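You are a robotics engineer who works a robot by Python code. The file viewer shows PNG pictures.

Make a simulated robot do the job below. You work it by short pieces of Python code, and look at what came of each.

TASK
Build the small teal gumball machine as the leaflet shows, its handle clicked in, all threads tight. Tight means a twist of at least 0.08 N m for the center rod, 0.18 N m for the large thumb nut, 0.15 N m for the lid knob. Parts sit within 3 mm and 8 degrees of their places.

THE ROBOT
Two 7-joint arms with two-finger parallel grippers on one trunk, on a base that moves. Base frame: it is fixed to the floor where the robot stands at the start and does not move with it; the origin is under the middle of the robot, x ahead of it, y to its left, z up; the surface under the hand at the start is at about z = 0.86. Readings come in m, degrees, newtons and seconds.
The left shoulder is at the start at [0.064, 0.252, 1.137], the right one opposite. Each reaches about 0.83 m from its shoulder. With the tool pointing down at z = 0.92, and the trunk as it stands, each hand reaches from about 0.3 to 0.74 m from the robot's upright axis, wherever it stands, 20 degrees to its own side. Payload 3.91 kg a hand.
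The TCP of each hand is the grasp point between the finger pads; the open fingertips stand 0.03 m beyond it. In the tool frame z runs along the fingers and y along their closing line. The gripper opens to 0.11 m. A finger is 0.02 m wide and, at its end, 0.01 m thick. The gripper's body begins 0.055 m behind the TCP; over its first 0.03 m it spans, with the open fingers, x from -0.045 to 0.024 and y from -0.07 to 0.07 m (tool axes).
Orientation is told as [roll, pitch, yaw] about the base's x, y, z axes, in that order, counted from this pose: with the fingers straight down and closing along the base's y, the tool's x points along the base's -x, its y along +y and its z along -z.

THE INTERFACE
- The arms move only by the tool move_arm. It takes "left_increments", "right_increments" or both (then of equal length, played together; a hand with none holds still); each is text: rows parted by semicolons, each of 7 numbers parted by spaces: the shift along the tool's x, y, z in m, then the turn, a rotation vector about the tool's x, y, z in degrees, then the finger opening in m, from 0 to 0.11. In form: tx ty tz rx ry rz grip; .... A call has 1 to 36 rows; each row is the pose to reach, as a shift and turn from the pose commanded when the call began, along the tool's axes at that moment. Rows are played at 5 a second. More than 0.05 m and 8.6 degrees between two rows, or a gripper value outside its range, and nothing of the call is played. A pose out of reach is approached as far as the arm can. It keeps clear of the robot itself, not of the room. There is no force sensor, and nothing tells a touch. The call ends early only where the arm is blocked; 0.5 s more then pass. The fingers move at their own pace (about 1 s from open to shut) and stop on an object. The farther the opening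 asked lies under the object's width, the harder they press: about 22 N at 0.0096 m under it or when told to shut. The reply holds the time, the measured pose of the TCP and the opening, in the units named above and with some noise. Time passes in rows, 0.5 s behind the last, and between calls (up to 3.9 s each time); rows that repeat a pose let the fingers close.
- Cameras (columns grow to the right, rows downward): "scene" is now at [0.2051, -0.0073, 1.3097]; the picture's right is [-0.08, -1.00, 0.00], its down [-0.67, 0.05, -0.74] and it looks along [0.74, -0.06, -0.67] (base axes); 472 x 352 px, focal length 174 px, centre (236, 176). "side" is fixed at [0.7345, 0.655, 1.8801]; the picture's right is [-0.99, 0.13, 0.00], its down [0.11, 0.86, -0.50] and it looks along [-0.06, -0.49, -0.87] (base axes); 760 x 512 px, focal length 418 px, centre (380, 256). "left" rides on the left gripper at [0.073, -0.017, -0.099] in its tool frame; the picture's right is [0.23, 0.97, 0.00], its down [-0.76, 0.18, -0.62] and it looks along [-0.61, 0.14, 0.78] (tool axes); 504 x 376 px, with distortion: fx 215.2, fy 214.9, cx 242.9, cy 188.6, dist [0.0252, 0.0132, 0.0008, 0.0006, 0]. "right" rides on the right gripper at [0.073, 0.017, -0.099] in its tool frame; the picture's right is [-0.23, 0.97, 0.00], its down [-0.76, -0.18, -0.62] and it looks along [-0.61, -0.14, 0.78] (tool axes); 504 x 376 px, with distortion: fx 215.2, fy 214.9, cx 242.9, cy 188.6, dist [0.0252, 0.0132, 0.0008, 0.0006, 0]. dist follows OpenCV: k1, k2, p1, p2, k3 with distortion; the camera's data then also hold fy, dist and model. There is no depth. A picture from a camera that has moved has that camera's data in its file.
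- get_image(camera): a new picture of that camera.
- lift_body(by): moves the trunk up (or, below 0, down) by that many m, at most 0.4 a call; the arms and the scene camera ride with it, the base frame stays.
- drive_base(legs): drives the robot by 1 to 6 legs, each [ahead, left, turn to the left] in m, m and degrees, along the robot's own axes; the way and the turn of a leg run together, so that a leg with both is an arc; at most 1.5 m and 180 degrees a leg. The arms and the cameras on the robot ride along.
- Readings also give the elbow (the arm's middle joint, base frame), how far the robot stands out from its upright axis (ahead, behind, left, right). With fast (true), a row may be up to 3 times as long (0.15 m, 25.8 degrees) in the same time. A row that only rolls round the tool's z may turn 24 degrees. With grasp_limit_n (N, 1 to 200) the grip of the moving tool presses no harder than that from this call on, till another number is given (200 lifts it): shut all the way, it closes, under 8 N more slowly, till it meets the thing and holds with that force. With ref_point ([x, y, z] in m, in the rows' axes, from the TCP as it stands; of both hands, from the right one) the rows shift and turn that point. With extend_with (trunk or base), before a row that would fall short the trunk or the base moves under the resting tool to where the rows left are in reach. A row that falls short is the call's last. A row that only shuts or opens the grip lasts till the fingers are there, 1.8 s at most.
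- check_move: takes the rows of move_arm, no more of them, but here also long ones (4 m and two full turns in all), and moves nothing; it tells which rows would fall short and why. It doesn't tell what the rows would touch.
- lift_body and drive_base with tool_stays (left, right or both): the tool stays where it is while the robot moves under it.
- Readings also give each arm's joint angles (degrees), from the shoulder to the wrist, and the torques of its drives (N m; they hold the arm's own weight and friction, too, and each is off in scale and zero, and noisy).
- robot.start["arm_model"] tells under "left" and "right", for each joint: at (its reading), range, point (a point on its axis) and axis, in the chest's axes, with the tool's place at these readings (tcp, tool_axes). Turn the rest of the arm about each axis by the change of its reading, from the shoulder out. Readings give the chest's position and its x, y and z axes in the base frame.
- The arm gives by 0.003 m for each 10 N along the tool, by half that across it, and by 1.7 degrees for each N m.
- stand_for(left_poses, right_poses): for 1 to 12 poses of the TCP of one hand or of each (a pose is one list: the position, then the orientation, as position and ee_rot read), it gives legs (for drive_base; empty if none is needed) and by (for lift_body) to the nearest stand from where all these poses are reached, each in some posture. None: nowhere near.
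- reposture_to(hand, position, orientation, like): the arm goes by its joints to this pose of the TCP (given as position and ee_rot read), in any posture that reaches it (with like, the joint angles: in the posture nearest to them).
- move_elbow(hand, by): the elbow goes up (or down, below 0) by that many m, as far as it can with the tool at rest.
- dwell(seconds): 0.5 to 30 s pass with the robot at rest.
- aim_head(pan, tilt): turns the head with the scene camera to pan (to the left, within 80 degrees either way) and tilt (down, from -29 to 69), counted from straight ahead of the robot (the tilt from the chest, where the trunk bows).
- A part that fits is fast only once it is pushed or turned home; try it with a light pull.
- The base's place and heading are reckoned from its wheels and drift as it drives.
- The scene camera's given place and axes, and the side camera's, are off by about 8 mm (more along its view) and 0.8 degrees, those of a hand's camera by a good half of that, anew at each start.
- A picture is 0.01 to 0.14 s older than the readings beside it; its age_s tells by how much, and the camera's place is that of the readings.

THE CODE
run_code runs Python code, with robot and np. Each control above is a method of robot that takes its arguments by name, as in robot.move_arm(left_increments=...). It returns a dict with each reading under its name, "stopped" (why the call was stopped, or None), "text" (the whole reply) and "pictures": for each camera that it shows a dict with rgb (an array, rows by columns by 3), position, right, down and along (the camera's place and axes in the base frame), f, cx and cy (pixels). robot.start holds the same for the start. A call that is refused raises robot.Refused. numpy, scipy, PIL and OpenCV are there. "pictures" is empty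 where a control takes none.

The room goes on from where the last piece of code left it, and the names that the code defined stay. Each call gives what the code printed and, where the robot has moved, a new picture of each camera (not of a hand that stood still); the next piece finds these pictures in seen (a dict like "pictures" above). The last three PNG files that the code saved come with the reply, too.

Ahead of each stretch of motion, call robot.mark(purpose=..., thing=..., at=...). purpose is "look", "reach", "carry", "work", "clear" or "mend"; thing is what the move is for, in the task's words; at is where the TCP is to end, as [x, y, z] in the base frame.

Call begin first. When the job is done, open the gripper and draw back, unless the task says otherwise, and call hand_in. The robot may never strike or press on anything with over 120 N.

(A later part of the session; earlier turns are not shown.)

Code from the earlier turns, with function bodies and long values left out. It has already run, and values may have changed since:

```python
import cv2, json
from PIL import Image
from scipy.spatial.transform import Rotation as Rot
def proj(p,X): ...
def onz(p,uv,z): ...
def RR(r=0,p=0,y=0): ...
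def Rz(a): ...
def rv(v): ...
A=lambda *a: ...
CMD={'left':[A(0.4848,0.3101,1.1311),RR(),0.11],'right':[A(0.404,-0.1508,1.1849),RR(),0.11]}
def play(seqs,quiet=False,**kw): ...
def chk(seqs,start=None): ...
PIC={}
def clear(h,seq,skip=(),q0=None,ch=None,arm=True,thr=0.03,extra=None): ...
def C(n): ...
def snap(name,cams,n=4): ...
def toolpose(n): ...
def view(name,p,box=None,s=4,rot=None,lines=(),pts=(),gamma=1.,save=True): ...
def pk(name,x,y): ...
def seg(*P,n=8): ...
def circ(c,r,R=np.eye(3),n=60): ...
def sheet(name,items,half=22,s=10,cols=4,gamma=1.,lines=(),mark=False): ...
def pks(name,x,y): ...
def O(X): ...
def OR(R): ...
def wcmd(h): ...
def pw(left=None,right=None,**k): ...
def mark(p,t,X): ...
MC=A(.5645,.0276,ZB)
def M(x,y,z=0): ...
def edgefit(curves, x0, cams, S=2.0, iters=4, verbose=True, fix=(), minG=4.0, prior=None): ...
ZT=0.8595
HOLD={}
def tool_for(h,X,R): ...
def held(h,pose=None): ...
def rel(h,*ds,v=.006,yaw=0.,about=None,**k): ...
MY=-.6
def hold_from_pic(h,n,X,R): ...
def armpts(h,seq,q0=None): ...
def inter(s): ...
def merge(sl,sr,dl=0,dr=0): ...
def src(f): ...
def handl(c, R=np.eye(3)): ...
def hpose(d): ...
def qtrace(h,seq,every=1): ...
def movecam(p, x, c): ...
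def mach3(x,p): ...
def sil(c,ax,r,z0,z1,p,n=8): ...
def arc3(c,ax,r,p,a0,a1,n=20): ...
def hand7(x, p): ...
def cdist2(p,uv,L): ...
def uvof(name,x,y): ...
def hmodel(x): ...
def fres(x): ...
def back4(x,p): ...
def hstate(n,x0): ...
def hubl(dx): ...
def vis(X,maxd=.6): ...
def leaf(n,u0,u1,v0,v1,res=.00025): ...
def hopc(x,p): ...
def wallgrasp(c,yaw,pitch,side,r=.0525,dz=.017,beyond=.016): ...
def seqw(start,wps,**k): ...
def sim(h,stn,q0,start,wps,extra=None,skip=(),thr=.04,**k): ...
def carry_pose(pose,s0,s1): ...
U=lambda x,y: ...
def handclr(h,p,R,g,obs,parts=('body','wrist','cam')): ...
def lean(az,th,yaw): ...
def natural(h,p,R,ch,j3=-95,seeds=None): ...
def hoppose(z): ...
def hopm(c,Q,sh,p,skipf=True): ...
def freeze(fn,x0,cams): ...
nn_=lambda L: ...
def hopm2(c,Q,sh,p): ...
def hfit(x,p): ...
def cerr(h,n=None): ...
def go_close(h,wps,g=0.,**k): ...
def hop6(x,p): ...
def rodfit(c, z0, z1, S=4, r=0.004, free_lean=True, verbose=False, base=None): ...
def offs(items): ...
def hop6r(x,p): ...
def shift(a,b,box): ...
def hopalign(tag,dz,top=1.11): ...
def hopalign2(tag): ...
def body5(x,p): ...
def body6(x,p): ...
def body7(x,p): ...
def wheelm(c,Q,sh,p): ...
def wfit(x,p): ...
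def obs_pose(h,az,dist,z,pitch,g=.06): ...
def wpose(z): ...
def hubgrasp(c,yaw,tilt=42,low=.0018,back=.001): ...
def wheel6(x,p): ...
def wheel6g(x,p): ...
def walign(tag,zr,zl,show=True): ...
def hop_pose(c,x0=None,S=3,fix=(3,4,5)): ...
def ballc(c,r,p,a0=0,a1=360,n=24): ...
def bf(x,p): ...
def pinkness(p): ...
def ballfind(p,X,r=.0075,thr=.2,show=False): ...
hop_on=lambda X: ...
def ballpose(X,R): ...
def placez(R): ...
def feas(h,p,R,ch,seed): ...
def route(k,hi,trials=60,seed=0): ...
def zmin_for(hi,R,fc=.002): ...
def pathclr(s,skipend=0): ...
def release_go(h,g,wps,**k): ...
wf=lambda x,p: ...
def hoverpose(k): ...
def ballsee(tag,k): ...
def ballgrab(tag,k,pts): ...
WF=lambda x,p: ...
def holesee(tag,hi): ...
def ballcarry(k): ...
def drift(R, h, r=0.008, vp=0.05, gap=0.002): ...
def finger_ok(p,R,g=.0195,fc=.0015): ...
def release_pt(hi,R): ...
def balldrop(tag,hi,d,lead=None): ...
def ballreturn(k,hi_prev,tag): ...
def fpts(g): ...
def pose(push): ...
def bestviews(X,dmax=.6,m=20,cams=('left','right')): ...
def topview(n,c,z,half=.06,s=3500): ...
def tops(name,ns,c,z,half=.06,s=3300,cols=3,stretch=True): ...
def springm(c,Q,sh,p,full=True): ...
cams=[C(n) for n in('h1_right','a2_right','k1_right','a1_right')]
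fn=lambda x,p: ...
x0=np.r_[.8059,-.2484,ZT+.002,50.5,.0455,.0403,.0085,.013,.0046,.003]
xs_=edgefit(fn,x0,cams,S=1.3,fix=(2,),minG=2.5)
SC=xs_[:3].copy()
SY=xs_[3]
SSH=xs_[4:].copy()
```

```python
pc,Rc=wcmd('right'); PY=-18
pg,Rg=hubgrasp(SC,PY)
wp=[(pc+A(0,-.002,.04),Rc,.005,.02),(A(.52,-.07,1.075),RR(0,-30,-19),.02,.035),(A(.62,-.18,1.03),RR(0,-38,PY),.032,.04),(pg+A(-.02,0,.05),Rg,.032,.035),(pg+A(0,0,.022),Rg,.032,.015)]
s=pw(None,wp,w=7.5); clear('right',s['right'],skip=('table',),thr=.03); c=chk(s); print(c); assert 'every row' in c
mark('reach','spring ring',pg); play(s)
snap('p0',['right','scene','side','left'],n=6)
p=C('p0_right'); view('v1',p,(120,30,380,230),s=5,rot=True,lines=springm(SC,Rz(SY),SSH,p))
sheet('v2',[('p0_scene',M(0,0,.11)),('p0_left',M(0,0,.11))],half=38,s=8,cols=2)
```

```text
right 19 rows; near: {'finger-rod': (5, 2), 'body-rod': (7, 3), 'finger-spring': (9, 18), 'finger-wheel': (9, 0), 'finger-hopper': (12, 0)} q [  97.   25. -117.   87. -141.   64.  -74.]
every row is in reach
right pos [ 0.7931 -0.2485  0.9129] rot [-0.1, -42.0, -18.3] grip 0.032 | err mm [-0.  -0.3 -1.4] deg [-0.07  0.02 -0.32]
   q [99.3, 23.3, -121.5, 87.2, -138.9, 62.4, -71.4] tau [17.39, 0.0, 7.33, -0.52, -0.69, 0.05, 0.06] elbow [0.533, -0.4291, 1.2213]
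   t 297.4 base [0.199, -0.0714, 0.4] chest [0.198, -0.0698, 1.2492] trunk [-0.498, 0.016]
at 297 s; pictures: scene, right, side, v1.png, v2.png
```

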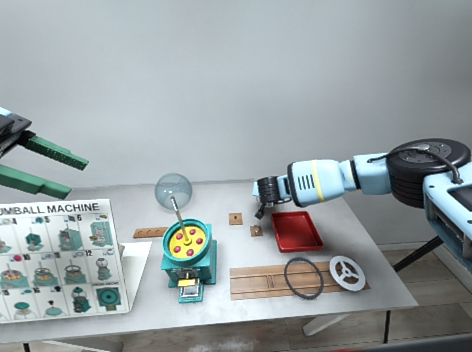

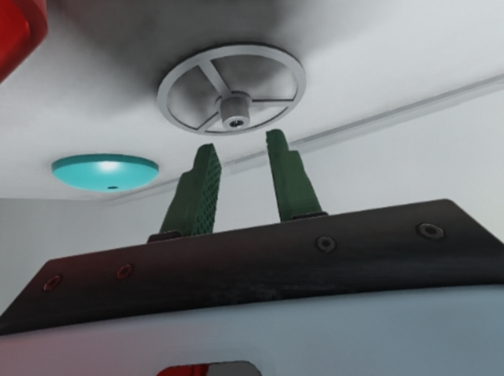

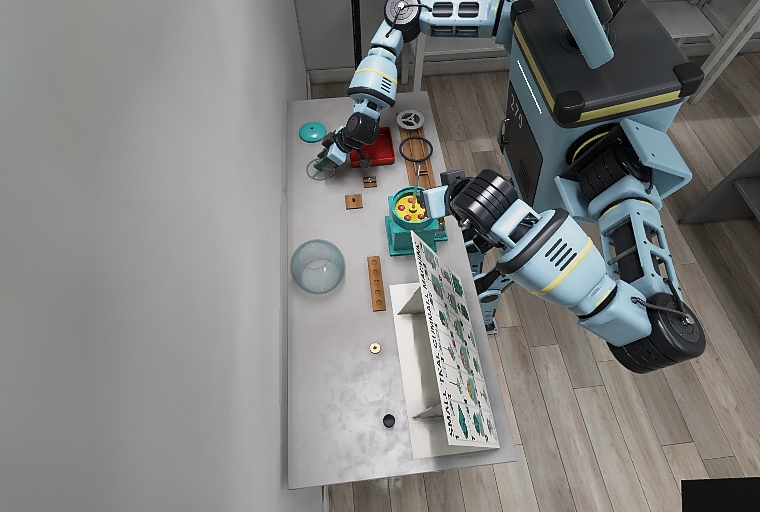

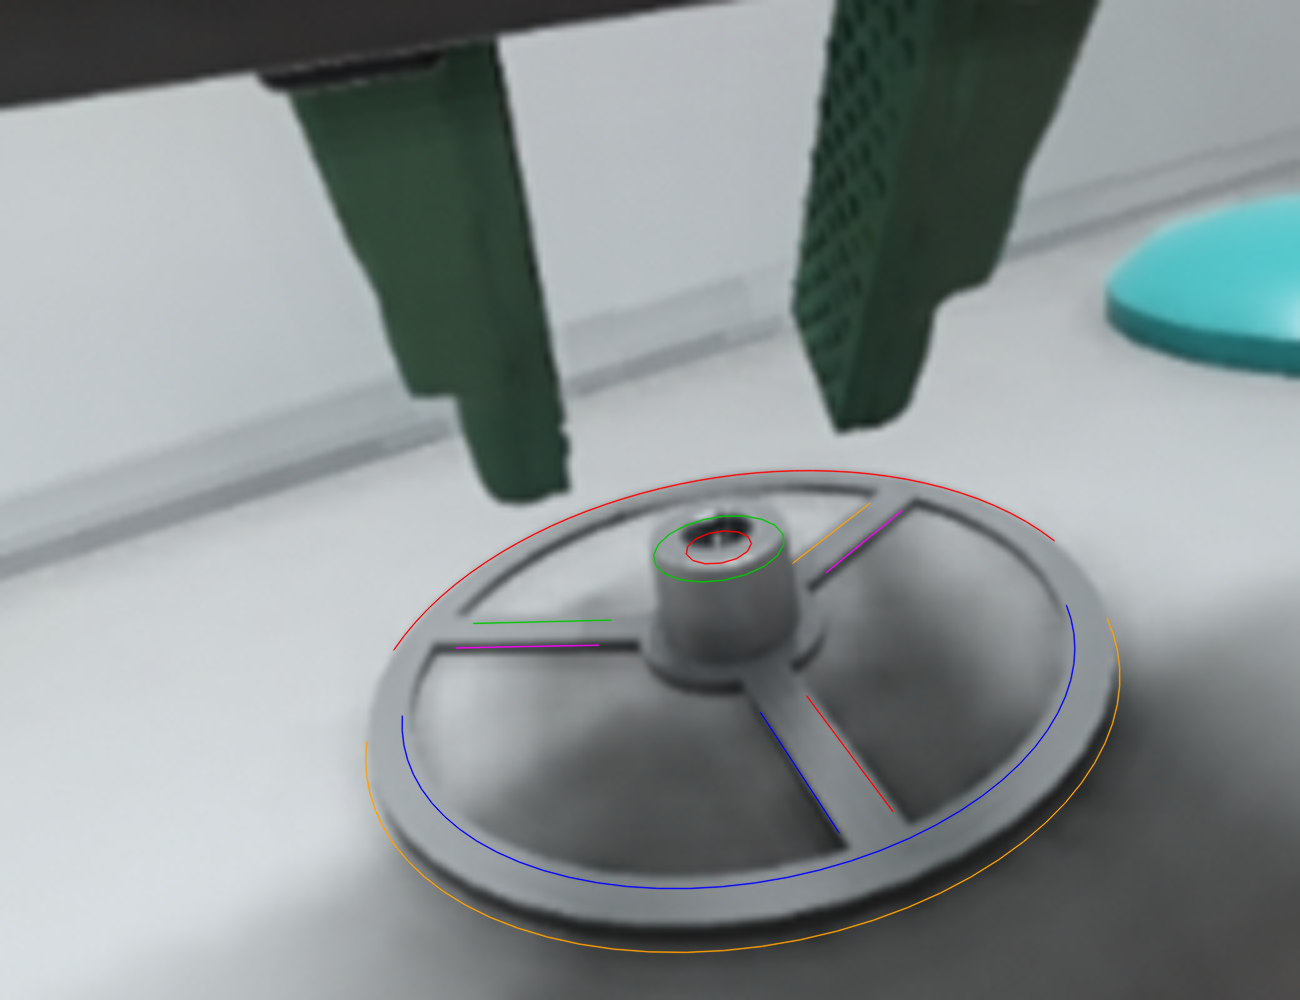

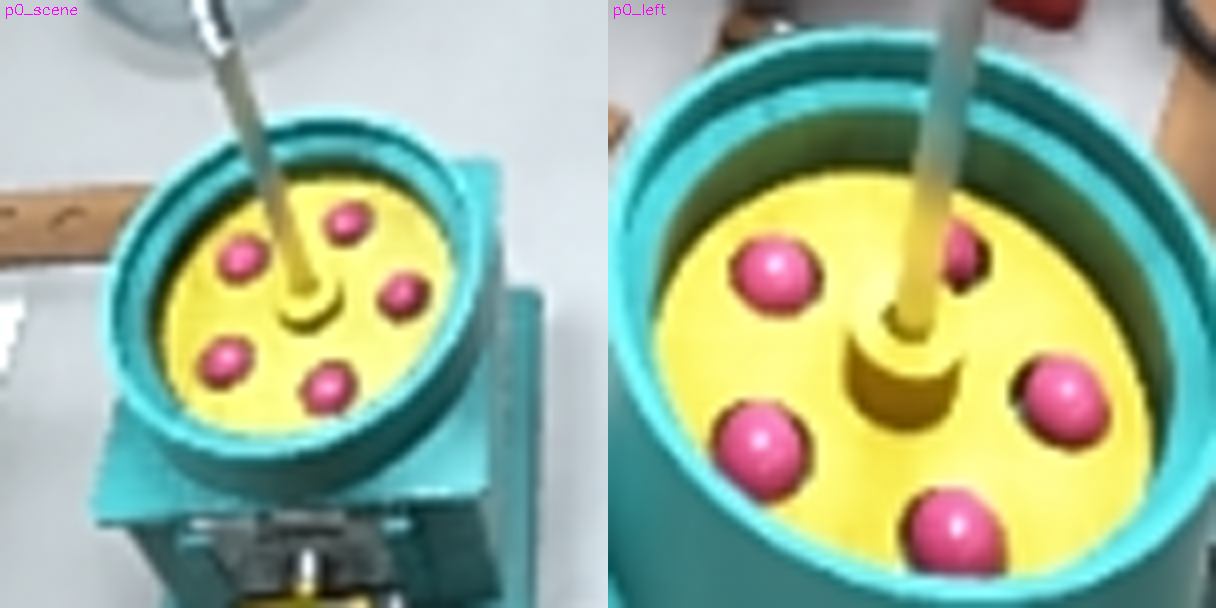

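```python
def springm(c,Q,sh,p):
    Ro,Ri,rb,hb,rh,sw=sh; f=lambda u,v,z:c+Q@A(u,v,z); ax=Q[:,2]; ar=lambda cc_,r,a0,a1,n=24:arc3(cc_,ax,r,p,a0,a1,n)
    L=[ar(c,Ro,95,265,40),ar(c,Ri,-75,75,40),ar(c,Ro,-75,75,40)]
    for k in range(3):
        Z=Q@Rz(120*k)
        for s_ in(1,-1):
            away=(Z[:,1]*s_)@(p['position']-c)<.03
            L.append(seg(c+Z@A(.017,s_*sw,0),c+Z@A(.037,s_*sw,0),n=10))
    L+=[ar(f(0,0,hb),rb,-90,90,14),ar(f(0,0,hb),rh,0,360,14)]+sil(c,ax,rb,.004,hb-.001,p)
    return L
p=C('p0_right'); fn=lambda x,p:springm(x[:3],Rz(x[3]),x[4:],p)
x0=np.r_[SC[0]+.001,SC[1],ZT+.002,SY,.045,.040,.0085,.013,.0046,.003]
x1=edgefit(fn,x0,[p],S=1.2,fix=(2,),minG=3)
x1=edgefit(fn,x1,[p],S=1.,fix=(2,),minG=3)
view('v1',p,(150,30,320,150),s=8,rot=True,lines=fn(x1,p))
pt,Rt=toolpose('p0_right'); print(pt, hubgrasp(x1[:3],PY)[0]-pt)
```

```text
[ 0.8069 -0.2499  0.8615 49.3062  0.0454  0.0404  0.0088  0.0127  0.0043  0.003 ] n 214 med 0.08
[ 0.8069 -0.2499  0.8615 49.3018  0.0454  0.0404  0.0088  0.0127  0.0044  0.003 ] n 215 med 0.12
[ 0.7937 -0.2453  0.9121] [ 0.0003 -0.0004 -0.0198]
at 297 s; pictures: v1.png
```

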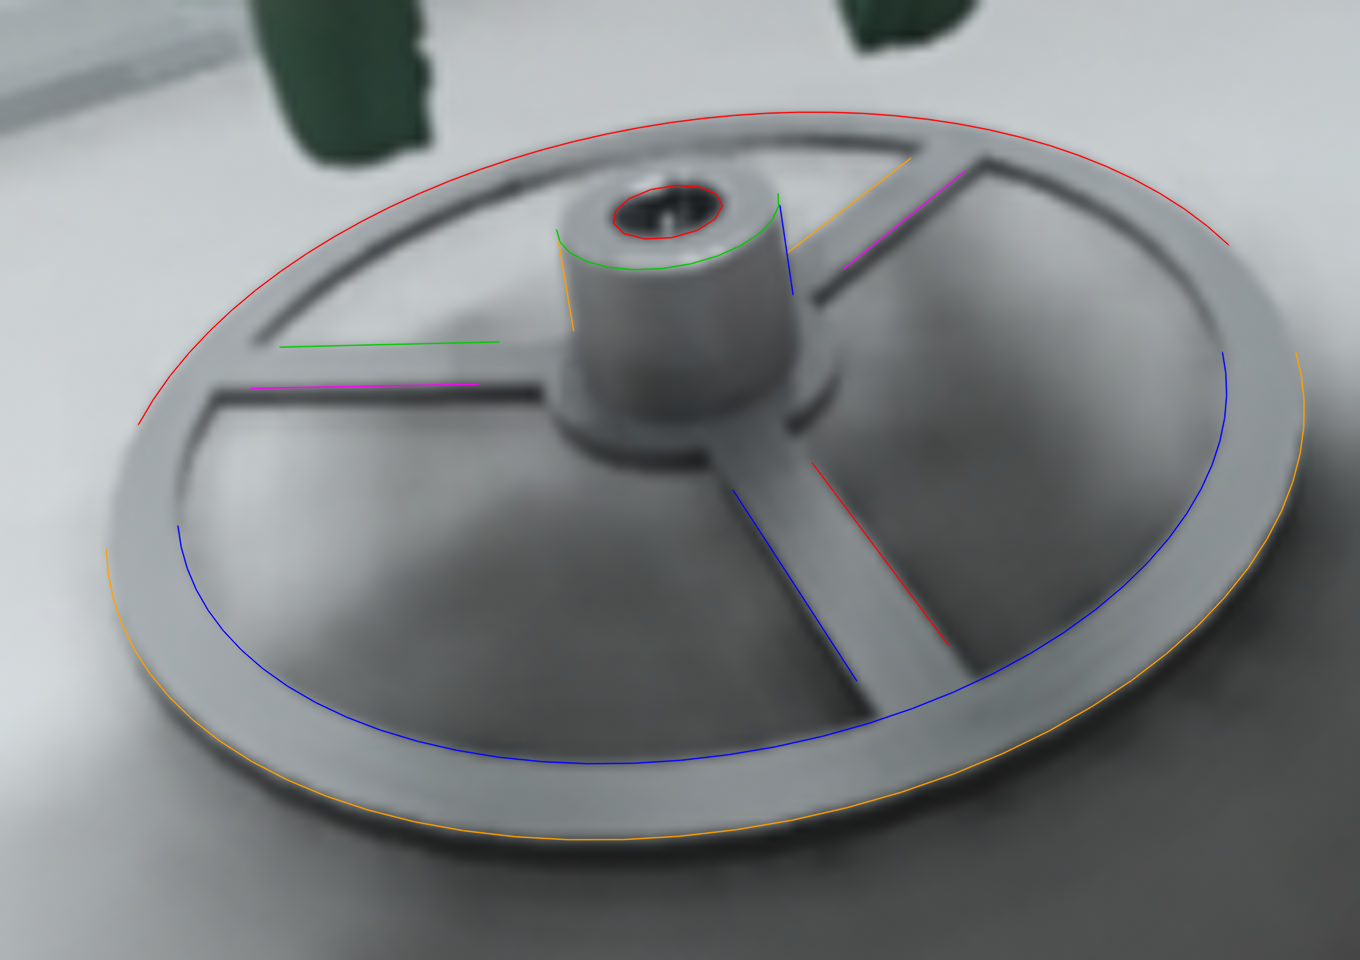

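```python
SC=x1[:3].copy(); SY=x1[3]; SSH=x1[4:].copy()
d=hubgrasp(SC,PY,low=.002)[0]-pt; pc,Rc=wcmd('right')
go_close('right',[(pc+A(d[0],d[1],-.008),Rc,None,.008),(pc+d,Rc,None,.007)],g=.009)
snap('p1',['right'],n=6); p=C('p1_right')
spr6=lambda x,p:springm(x[:3],rv([x[4],x[5],0])@Rz(x[3]),SSH,p)
def fingmask(p,L,g):
    return L
x0=np.r_[SC,SY,0,0]; x2=edgefit(spr6,x0,[p],S=2,minG=3,fix=()); 
view('v1',p,(140,50,340,200),s=7,rot=True,lines=spr6(x2,p),gamma=.8); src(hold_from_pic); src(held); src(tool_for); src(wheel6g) 
```

```text
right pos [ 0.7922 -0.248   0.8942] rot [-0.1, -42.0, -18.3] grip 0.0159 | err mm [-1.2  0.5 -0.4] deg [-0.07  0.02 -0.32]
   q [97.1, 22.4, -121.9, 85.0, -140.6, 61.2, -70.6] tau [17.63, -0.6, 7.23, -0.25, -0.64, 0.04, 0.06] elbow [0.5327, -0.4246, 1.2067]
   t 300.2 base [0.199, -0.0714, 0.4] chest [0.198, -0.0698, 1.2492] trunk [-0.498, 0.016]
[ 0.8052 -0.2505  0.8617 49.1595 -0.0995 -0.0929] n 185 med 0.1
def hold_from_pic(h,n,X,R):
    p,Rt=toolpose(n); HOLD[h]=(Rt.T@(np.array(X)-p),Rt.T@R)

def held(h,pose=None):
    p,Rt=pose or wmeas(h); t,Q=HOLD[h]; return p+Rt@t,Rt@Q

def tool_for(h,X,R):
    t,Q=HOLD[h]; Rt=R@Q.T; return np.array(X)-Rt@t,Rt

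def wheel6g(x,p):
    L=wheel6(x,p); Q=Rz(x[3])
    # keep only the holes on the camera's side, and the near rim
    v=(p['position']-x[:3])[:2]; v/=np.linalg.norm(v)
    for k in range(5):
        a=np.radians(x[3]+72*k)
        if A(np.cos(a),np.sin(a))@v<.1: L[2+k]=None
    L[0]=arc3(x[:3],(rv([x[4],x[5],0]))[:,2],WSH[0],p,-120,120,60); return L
at 300 s; pictures: scene, right, side, v1.png
```

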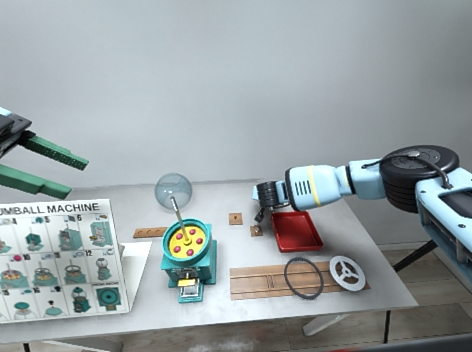

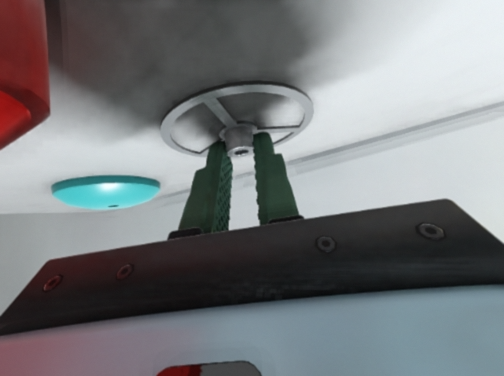

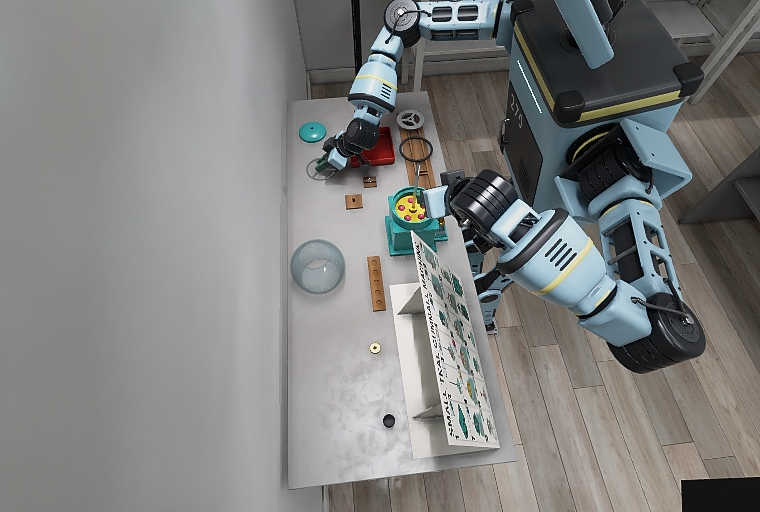

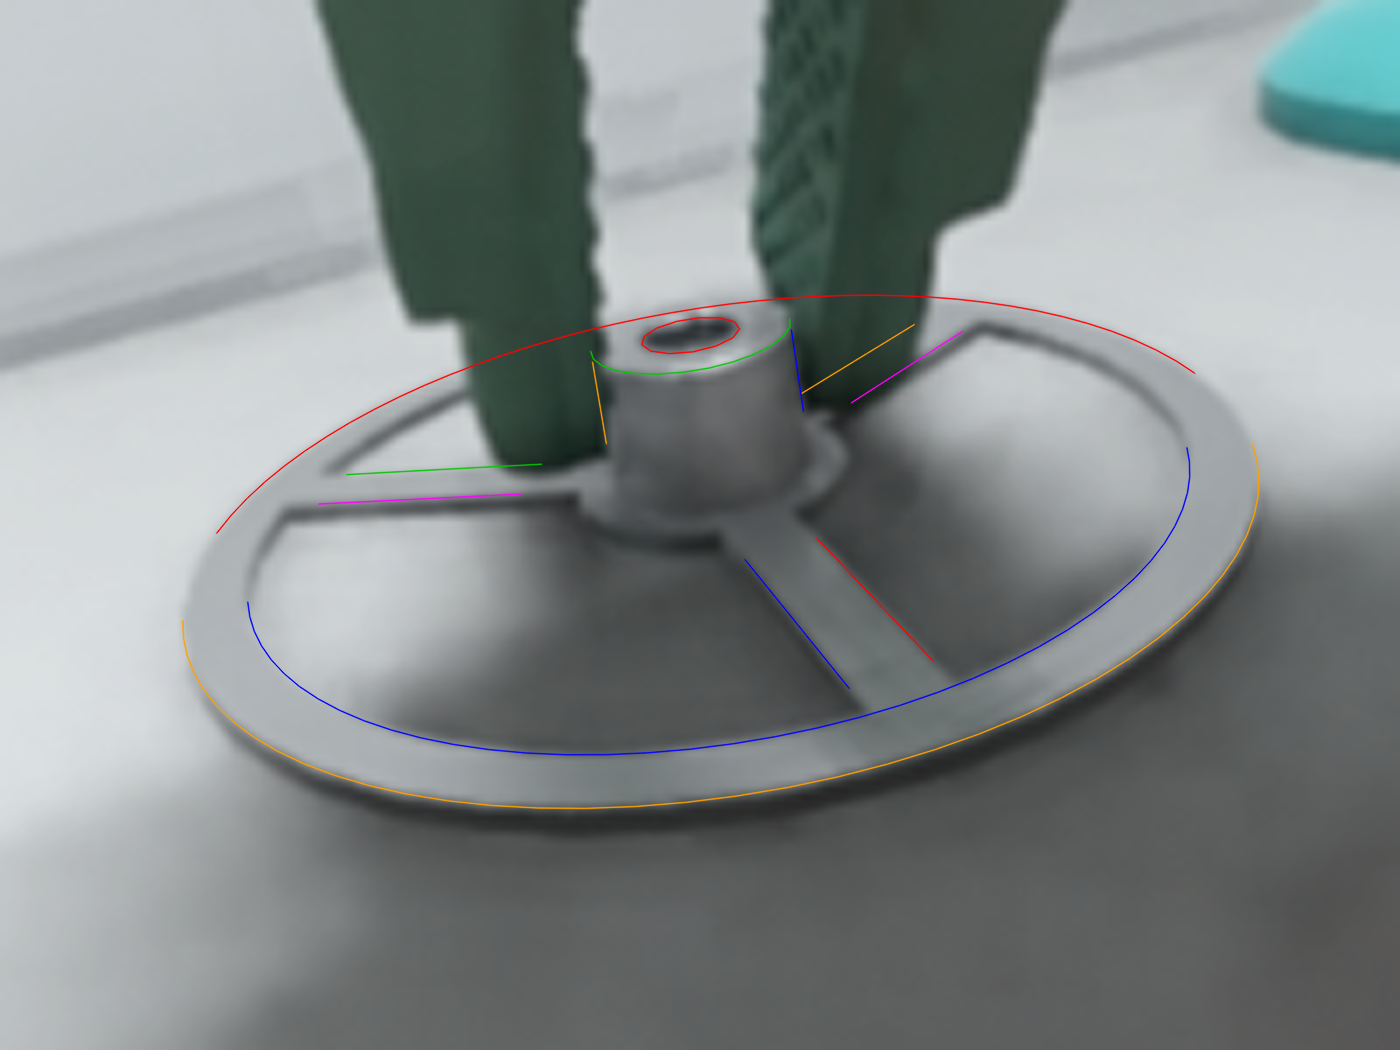

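```python
hold_from_pic('right','p1_right',x2[:3],Rz(x2[3])); g=CMD['right'][2]
pc,Rc=wcmd('right'); TY=120+MY
top=tool_for('right',A(MC[0],MC[1],1.169),Rz(TY))
mid1=tool_for('right',A(.76,-.21,1.0),Rz(SY+10)); mid2=tool_for('right',A(.63,-.06,1.18),Rz(TY-15)); mid3=tool_for('right',A(MC[0]+.005,MC[1]-.008,1.185),Rz(TY))
wp=[(pc+A(0,0,.025),Rc,g,.015),mid1+(g,.04),mid2+(g,.04),mid3+(g,.025),top+(g,.01)]
pl,Rl=wcmd('left')
s=pw([(pl,Rl,.1)],wp,w=7.5)
t_,Q_=HOLD['right']; load=circ(t_,.0455,Q_,30)
clear('right',[(a,b,.017) for a,b,c in s['right']],skip=('table','spring'),thr=.03,extra=load); c=chk(s); print(c); assert 'every row' in c
print(handclr if 0 else '')
mark('carry','spring ring',tool_for('right',A(MC[0],MC[1],.9993),Rz(TY))[0]); play(s)
snap('p2',['right','left'],n=6)
view('v1','p2_right',(130,0,370,200),s=5,rot=True); view('v2','p2_left',(150,70,300,190),s=7,rot=True)
```

```text
right 20 rows; near: {'finger-rod': (13, 19), 'load-rod': (25, 14), 'cam-washer': (26, 0)} q [ 131.   16.  -99.  122. -104.   52. -113.]
every row is in reach

left pos [0.5572 0.1806 1.2449] rot [-0.1, -42.1, -80.2] grip 0.1004 | err mm [ 0.1  0.2 -0.5] deg [-0.22  0.11 -0.23]
   q [125.8, 76.4, -91.1, 120.6, 130.4, -71.1, -34.2] tau [11.5, -4.75, 6.04, -2.02, 0.31, 0.48, -0.14] elbow [0.3111, 0.4974, 1.2912]
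right pos [0.5569 0.0154 1.2   ] rot [0.1, -41.8, 51.6] grip 0.0159 | err mm [ 0.5  0.7 -0.3] deg [-0.12  0.25 -0.06]
   q [130.7, 16.1, -98.5, 121.6, -104.5, 52.5, -113.2] tau [12.65, 1.92, 8.01, -3.47, -0.58, -0.42, 0.06] elbow [0.5055, -0.3841, 1.404]
   t 305.1 base [0.199, -0.0714, 0.4] chest [0.1975, -0.0698, 1.2497] trunk [-0.498, 0.016]
at 305 s; pictures: scene, right, left, side, v1.png, v2.png
```

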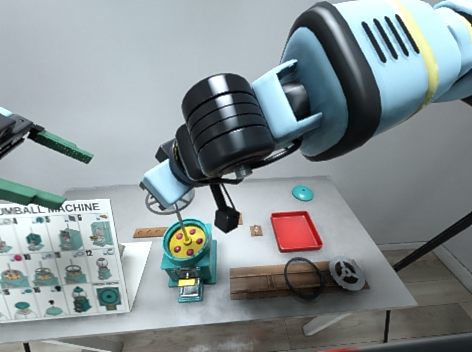

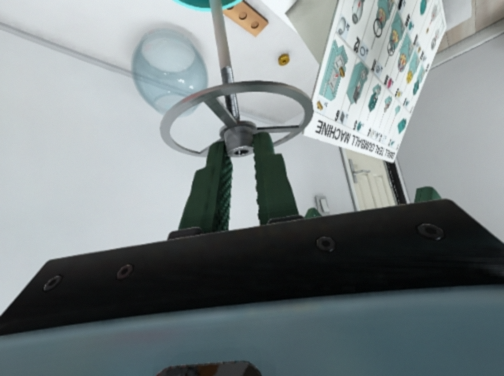

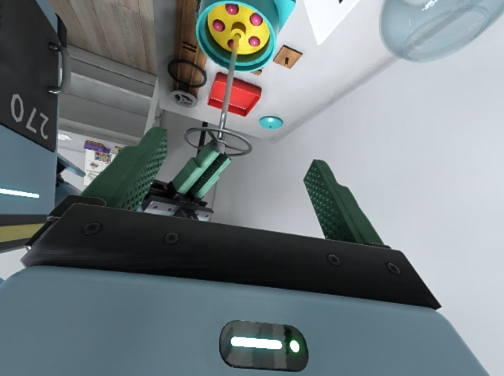

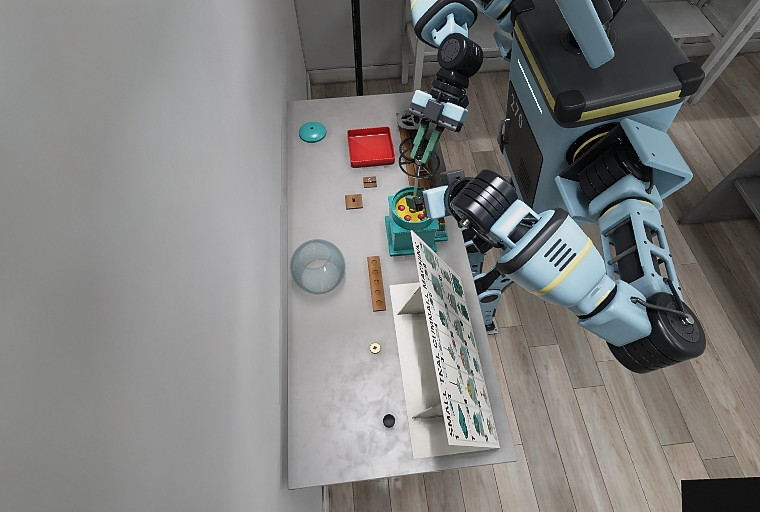

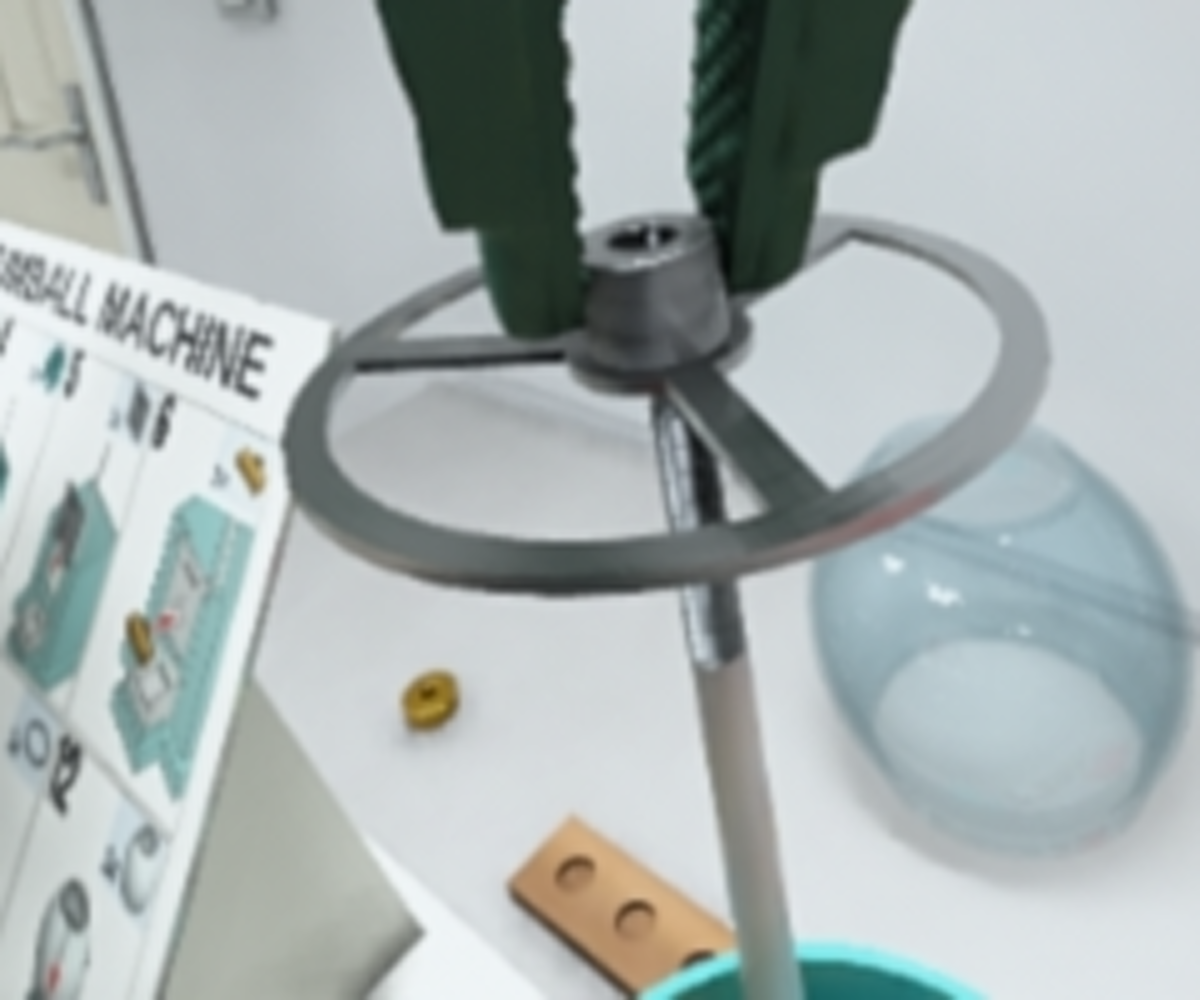

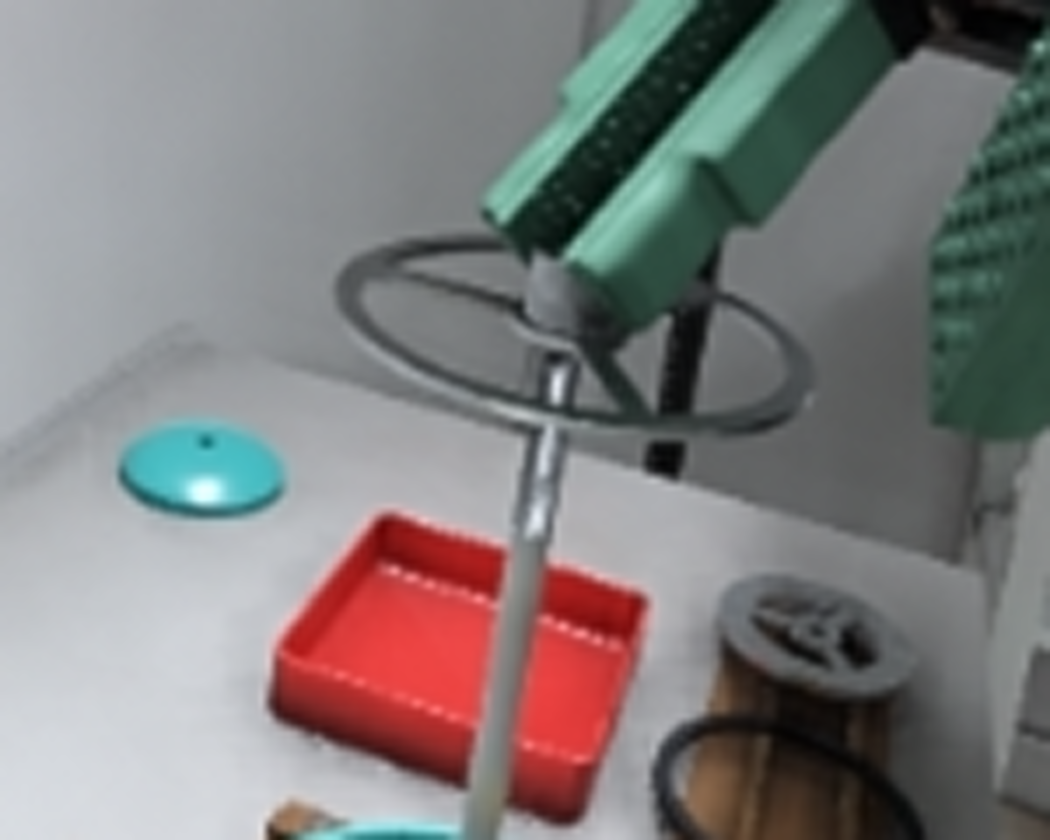

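```python
def sprL(x,p):
    c=x[:3]; ax=rv([x[4],x[5],0])[:,2]; Ro,Ri=SSH[:2]; ar=lambda cc_,r,a0,a1,n=24:arc3(cc_,ax,r,p,a0,a1,n)
    return [ar(c,Ro,92,135,16),ar(c,Ro,-135,-92,16),ar(c-ax*.002,Ro,-88,88,50),ar(c,Ri,-80,80,40)]
def sprR(x,p):
    L=spr6(x,p); c=x[:3]; ax=rv([x[4],x[5],0])[:,2]; Ro,Ri=SSH[:2]; ar=lambda cc_,r,a0,a1,n=24:arc3(cc_,ax,r,p,a0,a1,n)
    return [ar(c,Ro,92,135,16),ar(c,Ro,-135,-92,16),ar(c-ax*.002,Ro,-80,80,50),ar(c,Ri,-80,80,40),L[-3],L[-4]]+L[5:7]
def palign(tag,mR,mL,zr=(1.09,1.125),zl=(1.09,1.135),new=True,h='right',o='left',SL=4,box=(130,0,370,200),fixR=()):
    if new: snap(tag,['left','right'],n=6)
    cl_,cr_=C(tag+'_'+o),C(tag+'_'+h)
    X,R=held(h,toolpose(tag+'_'+h)); w_=Rot.from_matrix(R@Rz(-np.degrees(np.arctan2(R[1,0],R[0,0])))).as_rotvec(degrees=True); x0=np.r_[X,np.degrees(np.arctan2(R[1,0],R[0,0])),w_[0],w_[1]]
    print('pred',x0)
    xR=edgefit(freeze(mR,x0,[cr_]),x0,[cr_],S=1.5,fix=fixR)
    xL=edgefit(freeze(mL,xR,[cl_]),xR,[cl_],S=SL,fix=(3,4,5),verbose=False); xL=edgefit(freeze(mL,xL,[cl_]),xL,[cl_],S=1.3,fix=(3,4,5))
    fr,wr_,rr_,Lr=rodfit(cr_,*zr,free_lean=False,verbose=True); fl,wl_,rl_,Ll=rodfit(cl_,*zl,free_lean=False,verbose=True)
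    d=offs([(wr_,fr(1.159)-xR[:3]),(wl_,fl(1.159)-xL[:3])]); print('shift',d*1e3)
    u=proj(cl_,xL[:3]); view('v1',cr_,box,s=4,rot=True,lines=nn_(mR(xR,cr_))+Lr); view('v2',cl_,(u[0]-60,u[1]-80,u[0]+60,u[1]+40),s=7,rot=True,lines=nn_(mL(xL,cl_))+Ll); return d,xR,xL
d,xR,xL=palign('p2',sprR,sprL,zr=(1.085,1.118),zl=(1.09,1.12),new=False)
```

```text
pred [  0.5659   0.0291   1.1677 119.3403  -0.0927   0.195 ]
[  0.566    0.0292   1.1676 118.86    -0.1293   0.1245] n 161 med 0.19
[  0.5654   0.0309   1.1673 118.86    -0.1293   0.1245] n 93 med 0.08
[-0.0012  0.      0.0037] n 80 med 0.06
[0.0016 0.     0.0041] n 80 med 0.08
lateral mm [-1.32  0.75] dirs [[-0.7, 0.72], [0.99, 0.16]]
shift [ 0.9158 -0.9555  0.    ]
at 305 s; pictures: v1.png, v2.png
```

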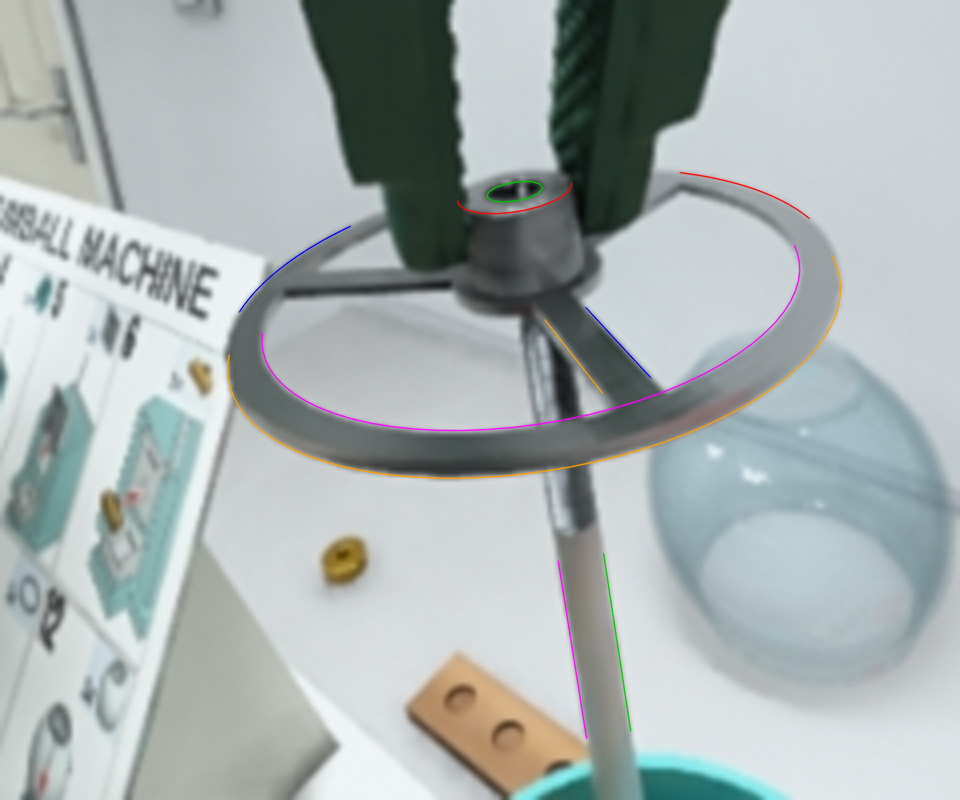

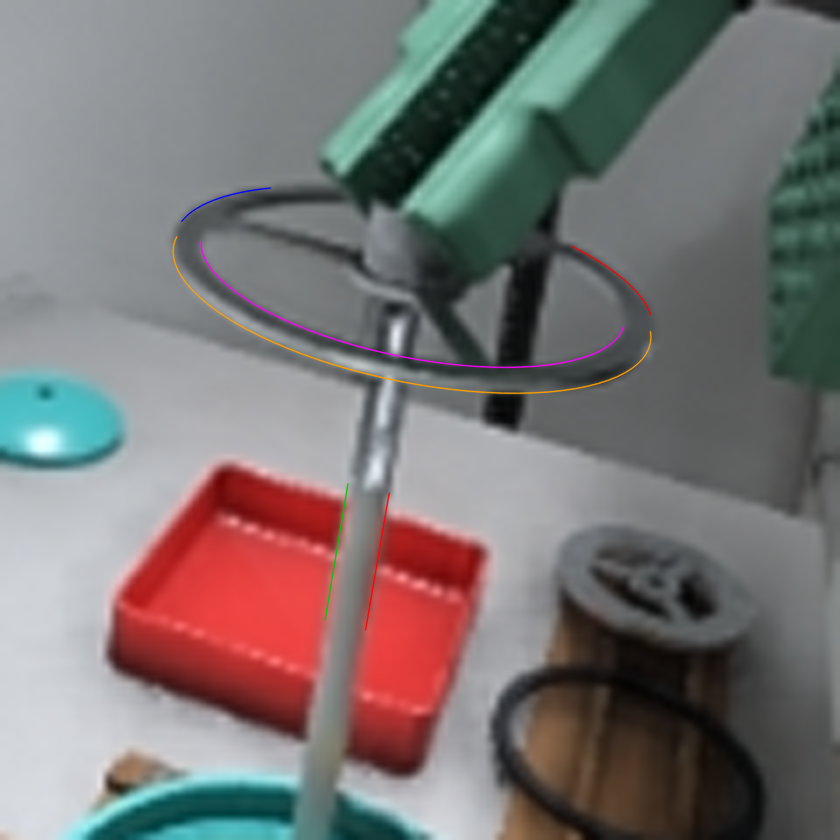

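```python
rel('right',A(d[0],d[1],-.0045),v=.004)
d,xR,xL=palign('p3',sprR,sprL,zr=(1.085,1.115),zl=(1.09,1.12))
```

```text
right pos [0.5578 0.015  1.1947] rot [0.1, -41.9, 51.8] grip 0.0159 | err mm [ 0.5  1.2 -1.1] deg [-0.04  0.19  0.14]
   q [130.1, 16.1, -99.0, 121.9, -105.5, 52.3, -112.8] tau [12.48, 2.07, 7.92, -2.84, -0.64, -0.43, 0.06] elbow [0.507, -0.3856, 1.4009]
   t 306.2 base [0.199, -0.0714, 0.4] chest [0.1975, -0.0698, 1.2497] trunk [-0.498, 0.016]
pred [  0.5675   0.0282   1.1617 119.313   -0.0162   0.1846]
[  0.5676   0.0283   1.1617 118.8564  -0.0196   0.1104] n 158 med 0.19
[  0.5665   0.0307   1.1629 118.8564  -0.0196   0.1104] n 95 med 0.08
[-0.0017  0.      0.0038] n 80 med 0.07
[0.0018 0.     0.004 ] n 80 med 0.08
lateral mm [-0.09 -0.09] dirs [[-0.71, 0.71], [0.99, 0.16]]
shift [-0.064  -0.1872  0.    ]
at 306 s; pictures: scene, right, side, v1.png, v2.png
```

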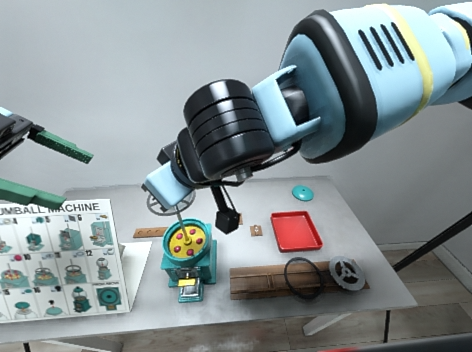

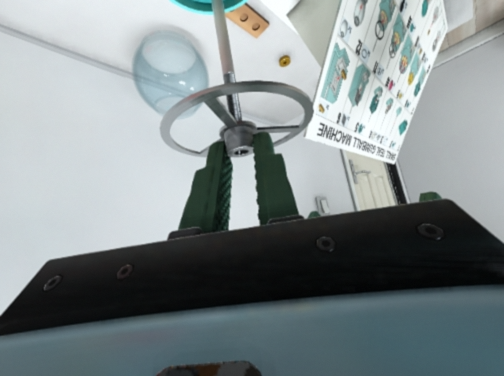

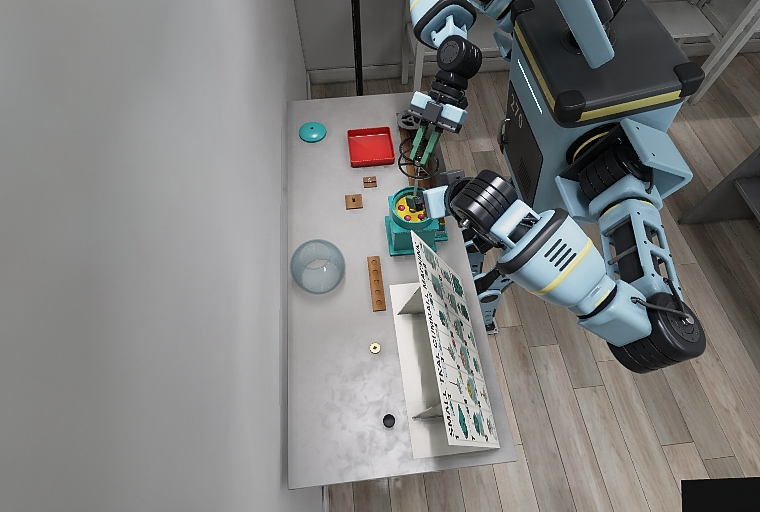

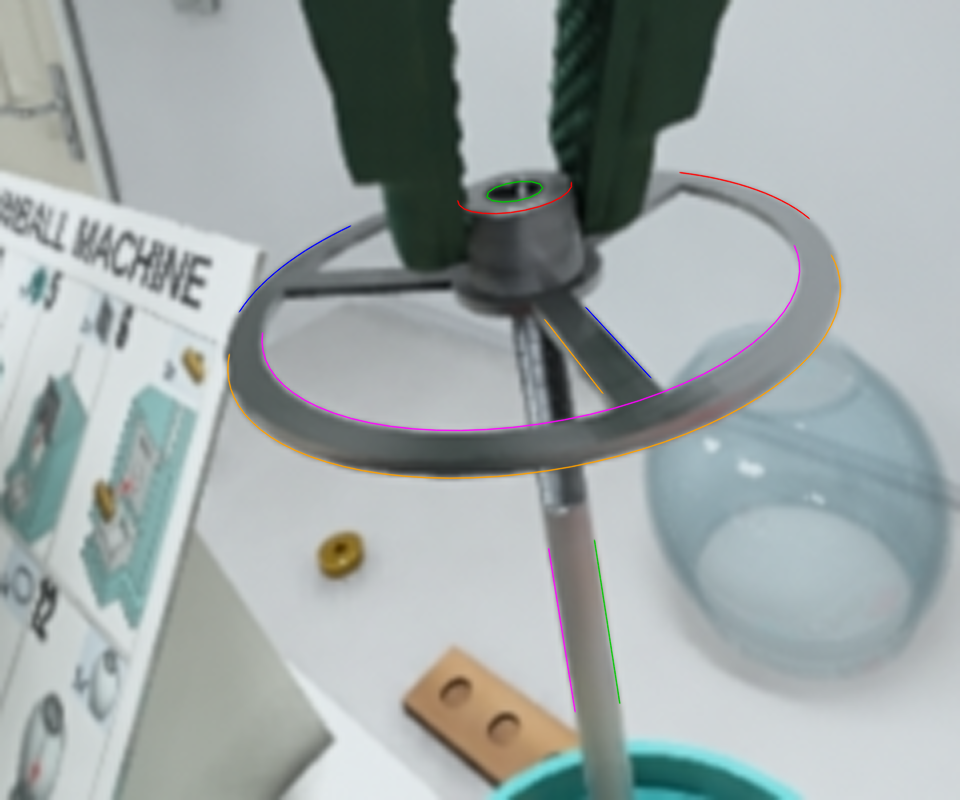

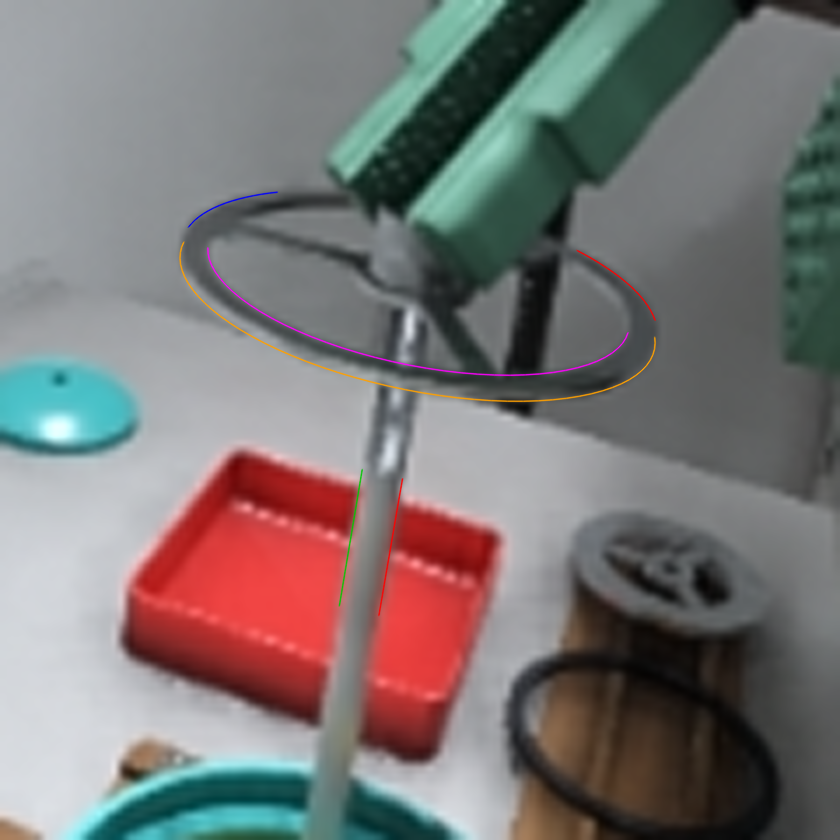

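```python
rel('right',A(d[0],d[1],-.018),v=.003)
d,xR,xL=palign('p4',sprR,sprL,zr=(1.07,1.10),zl=(1.08,1.11))
```

```text
right pos [0.5575 0.0133 1.1774] rot [0.1, -41.9, 51.8] grip 0.0159 | err mm [ 0.2 -0.3 -0.4] deg [-0.04  0.19  0.14]
   q [128.3, 15.9, -100.3, 122.9, -109.1, 52.2, -110.7] tau [12.38, 0.94, 7.8, -2.88, -0.65, -0.38, 0.11] elbow [0.5151, -0.3855, 1.3919]
   t 308.3 base [0.199, -0.0714, 0.4] chest [0.1975, -0.0698, 1.2497] trunk [-0.498, 0.016]
pred [  0.5659   0.0269   1.1451 119.3615  -0.0059   0.1409]
[  0.566    0.027    1.1451 118.8437   0.0314   0.0613] n 159 med 0.18
[  0.5663   0.0304   1.1457 118.8437   0.0314   0.0613] n 97 med 0.09
[-0.0009  0.      0.0038] n 80 med 0.07
[0.0019 0.     0.0041] n 80 med 0.07
lateral mm [0.51 0.18] dirs [[-0.71, 0.71], [0.99, 0.16]]
shift [0.0574 0.7801 0.    ]
at 308 s; pictures: scene, right, side, v1.png, v2.png
```

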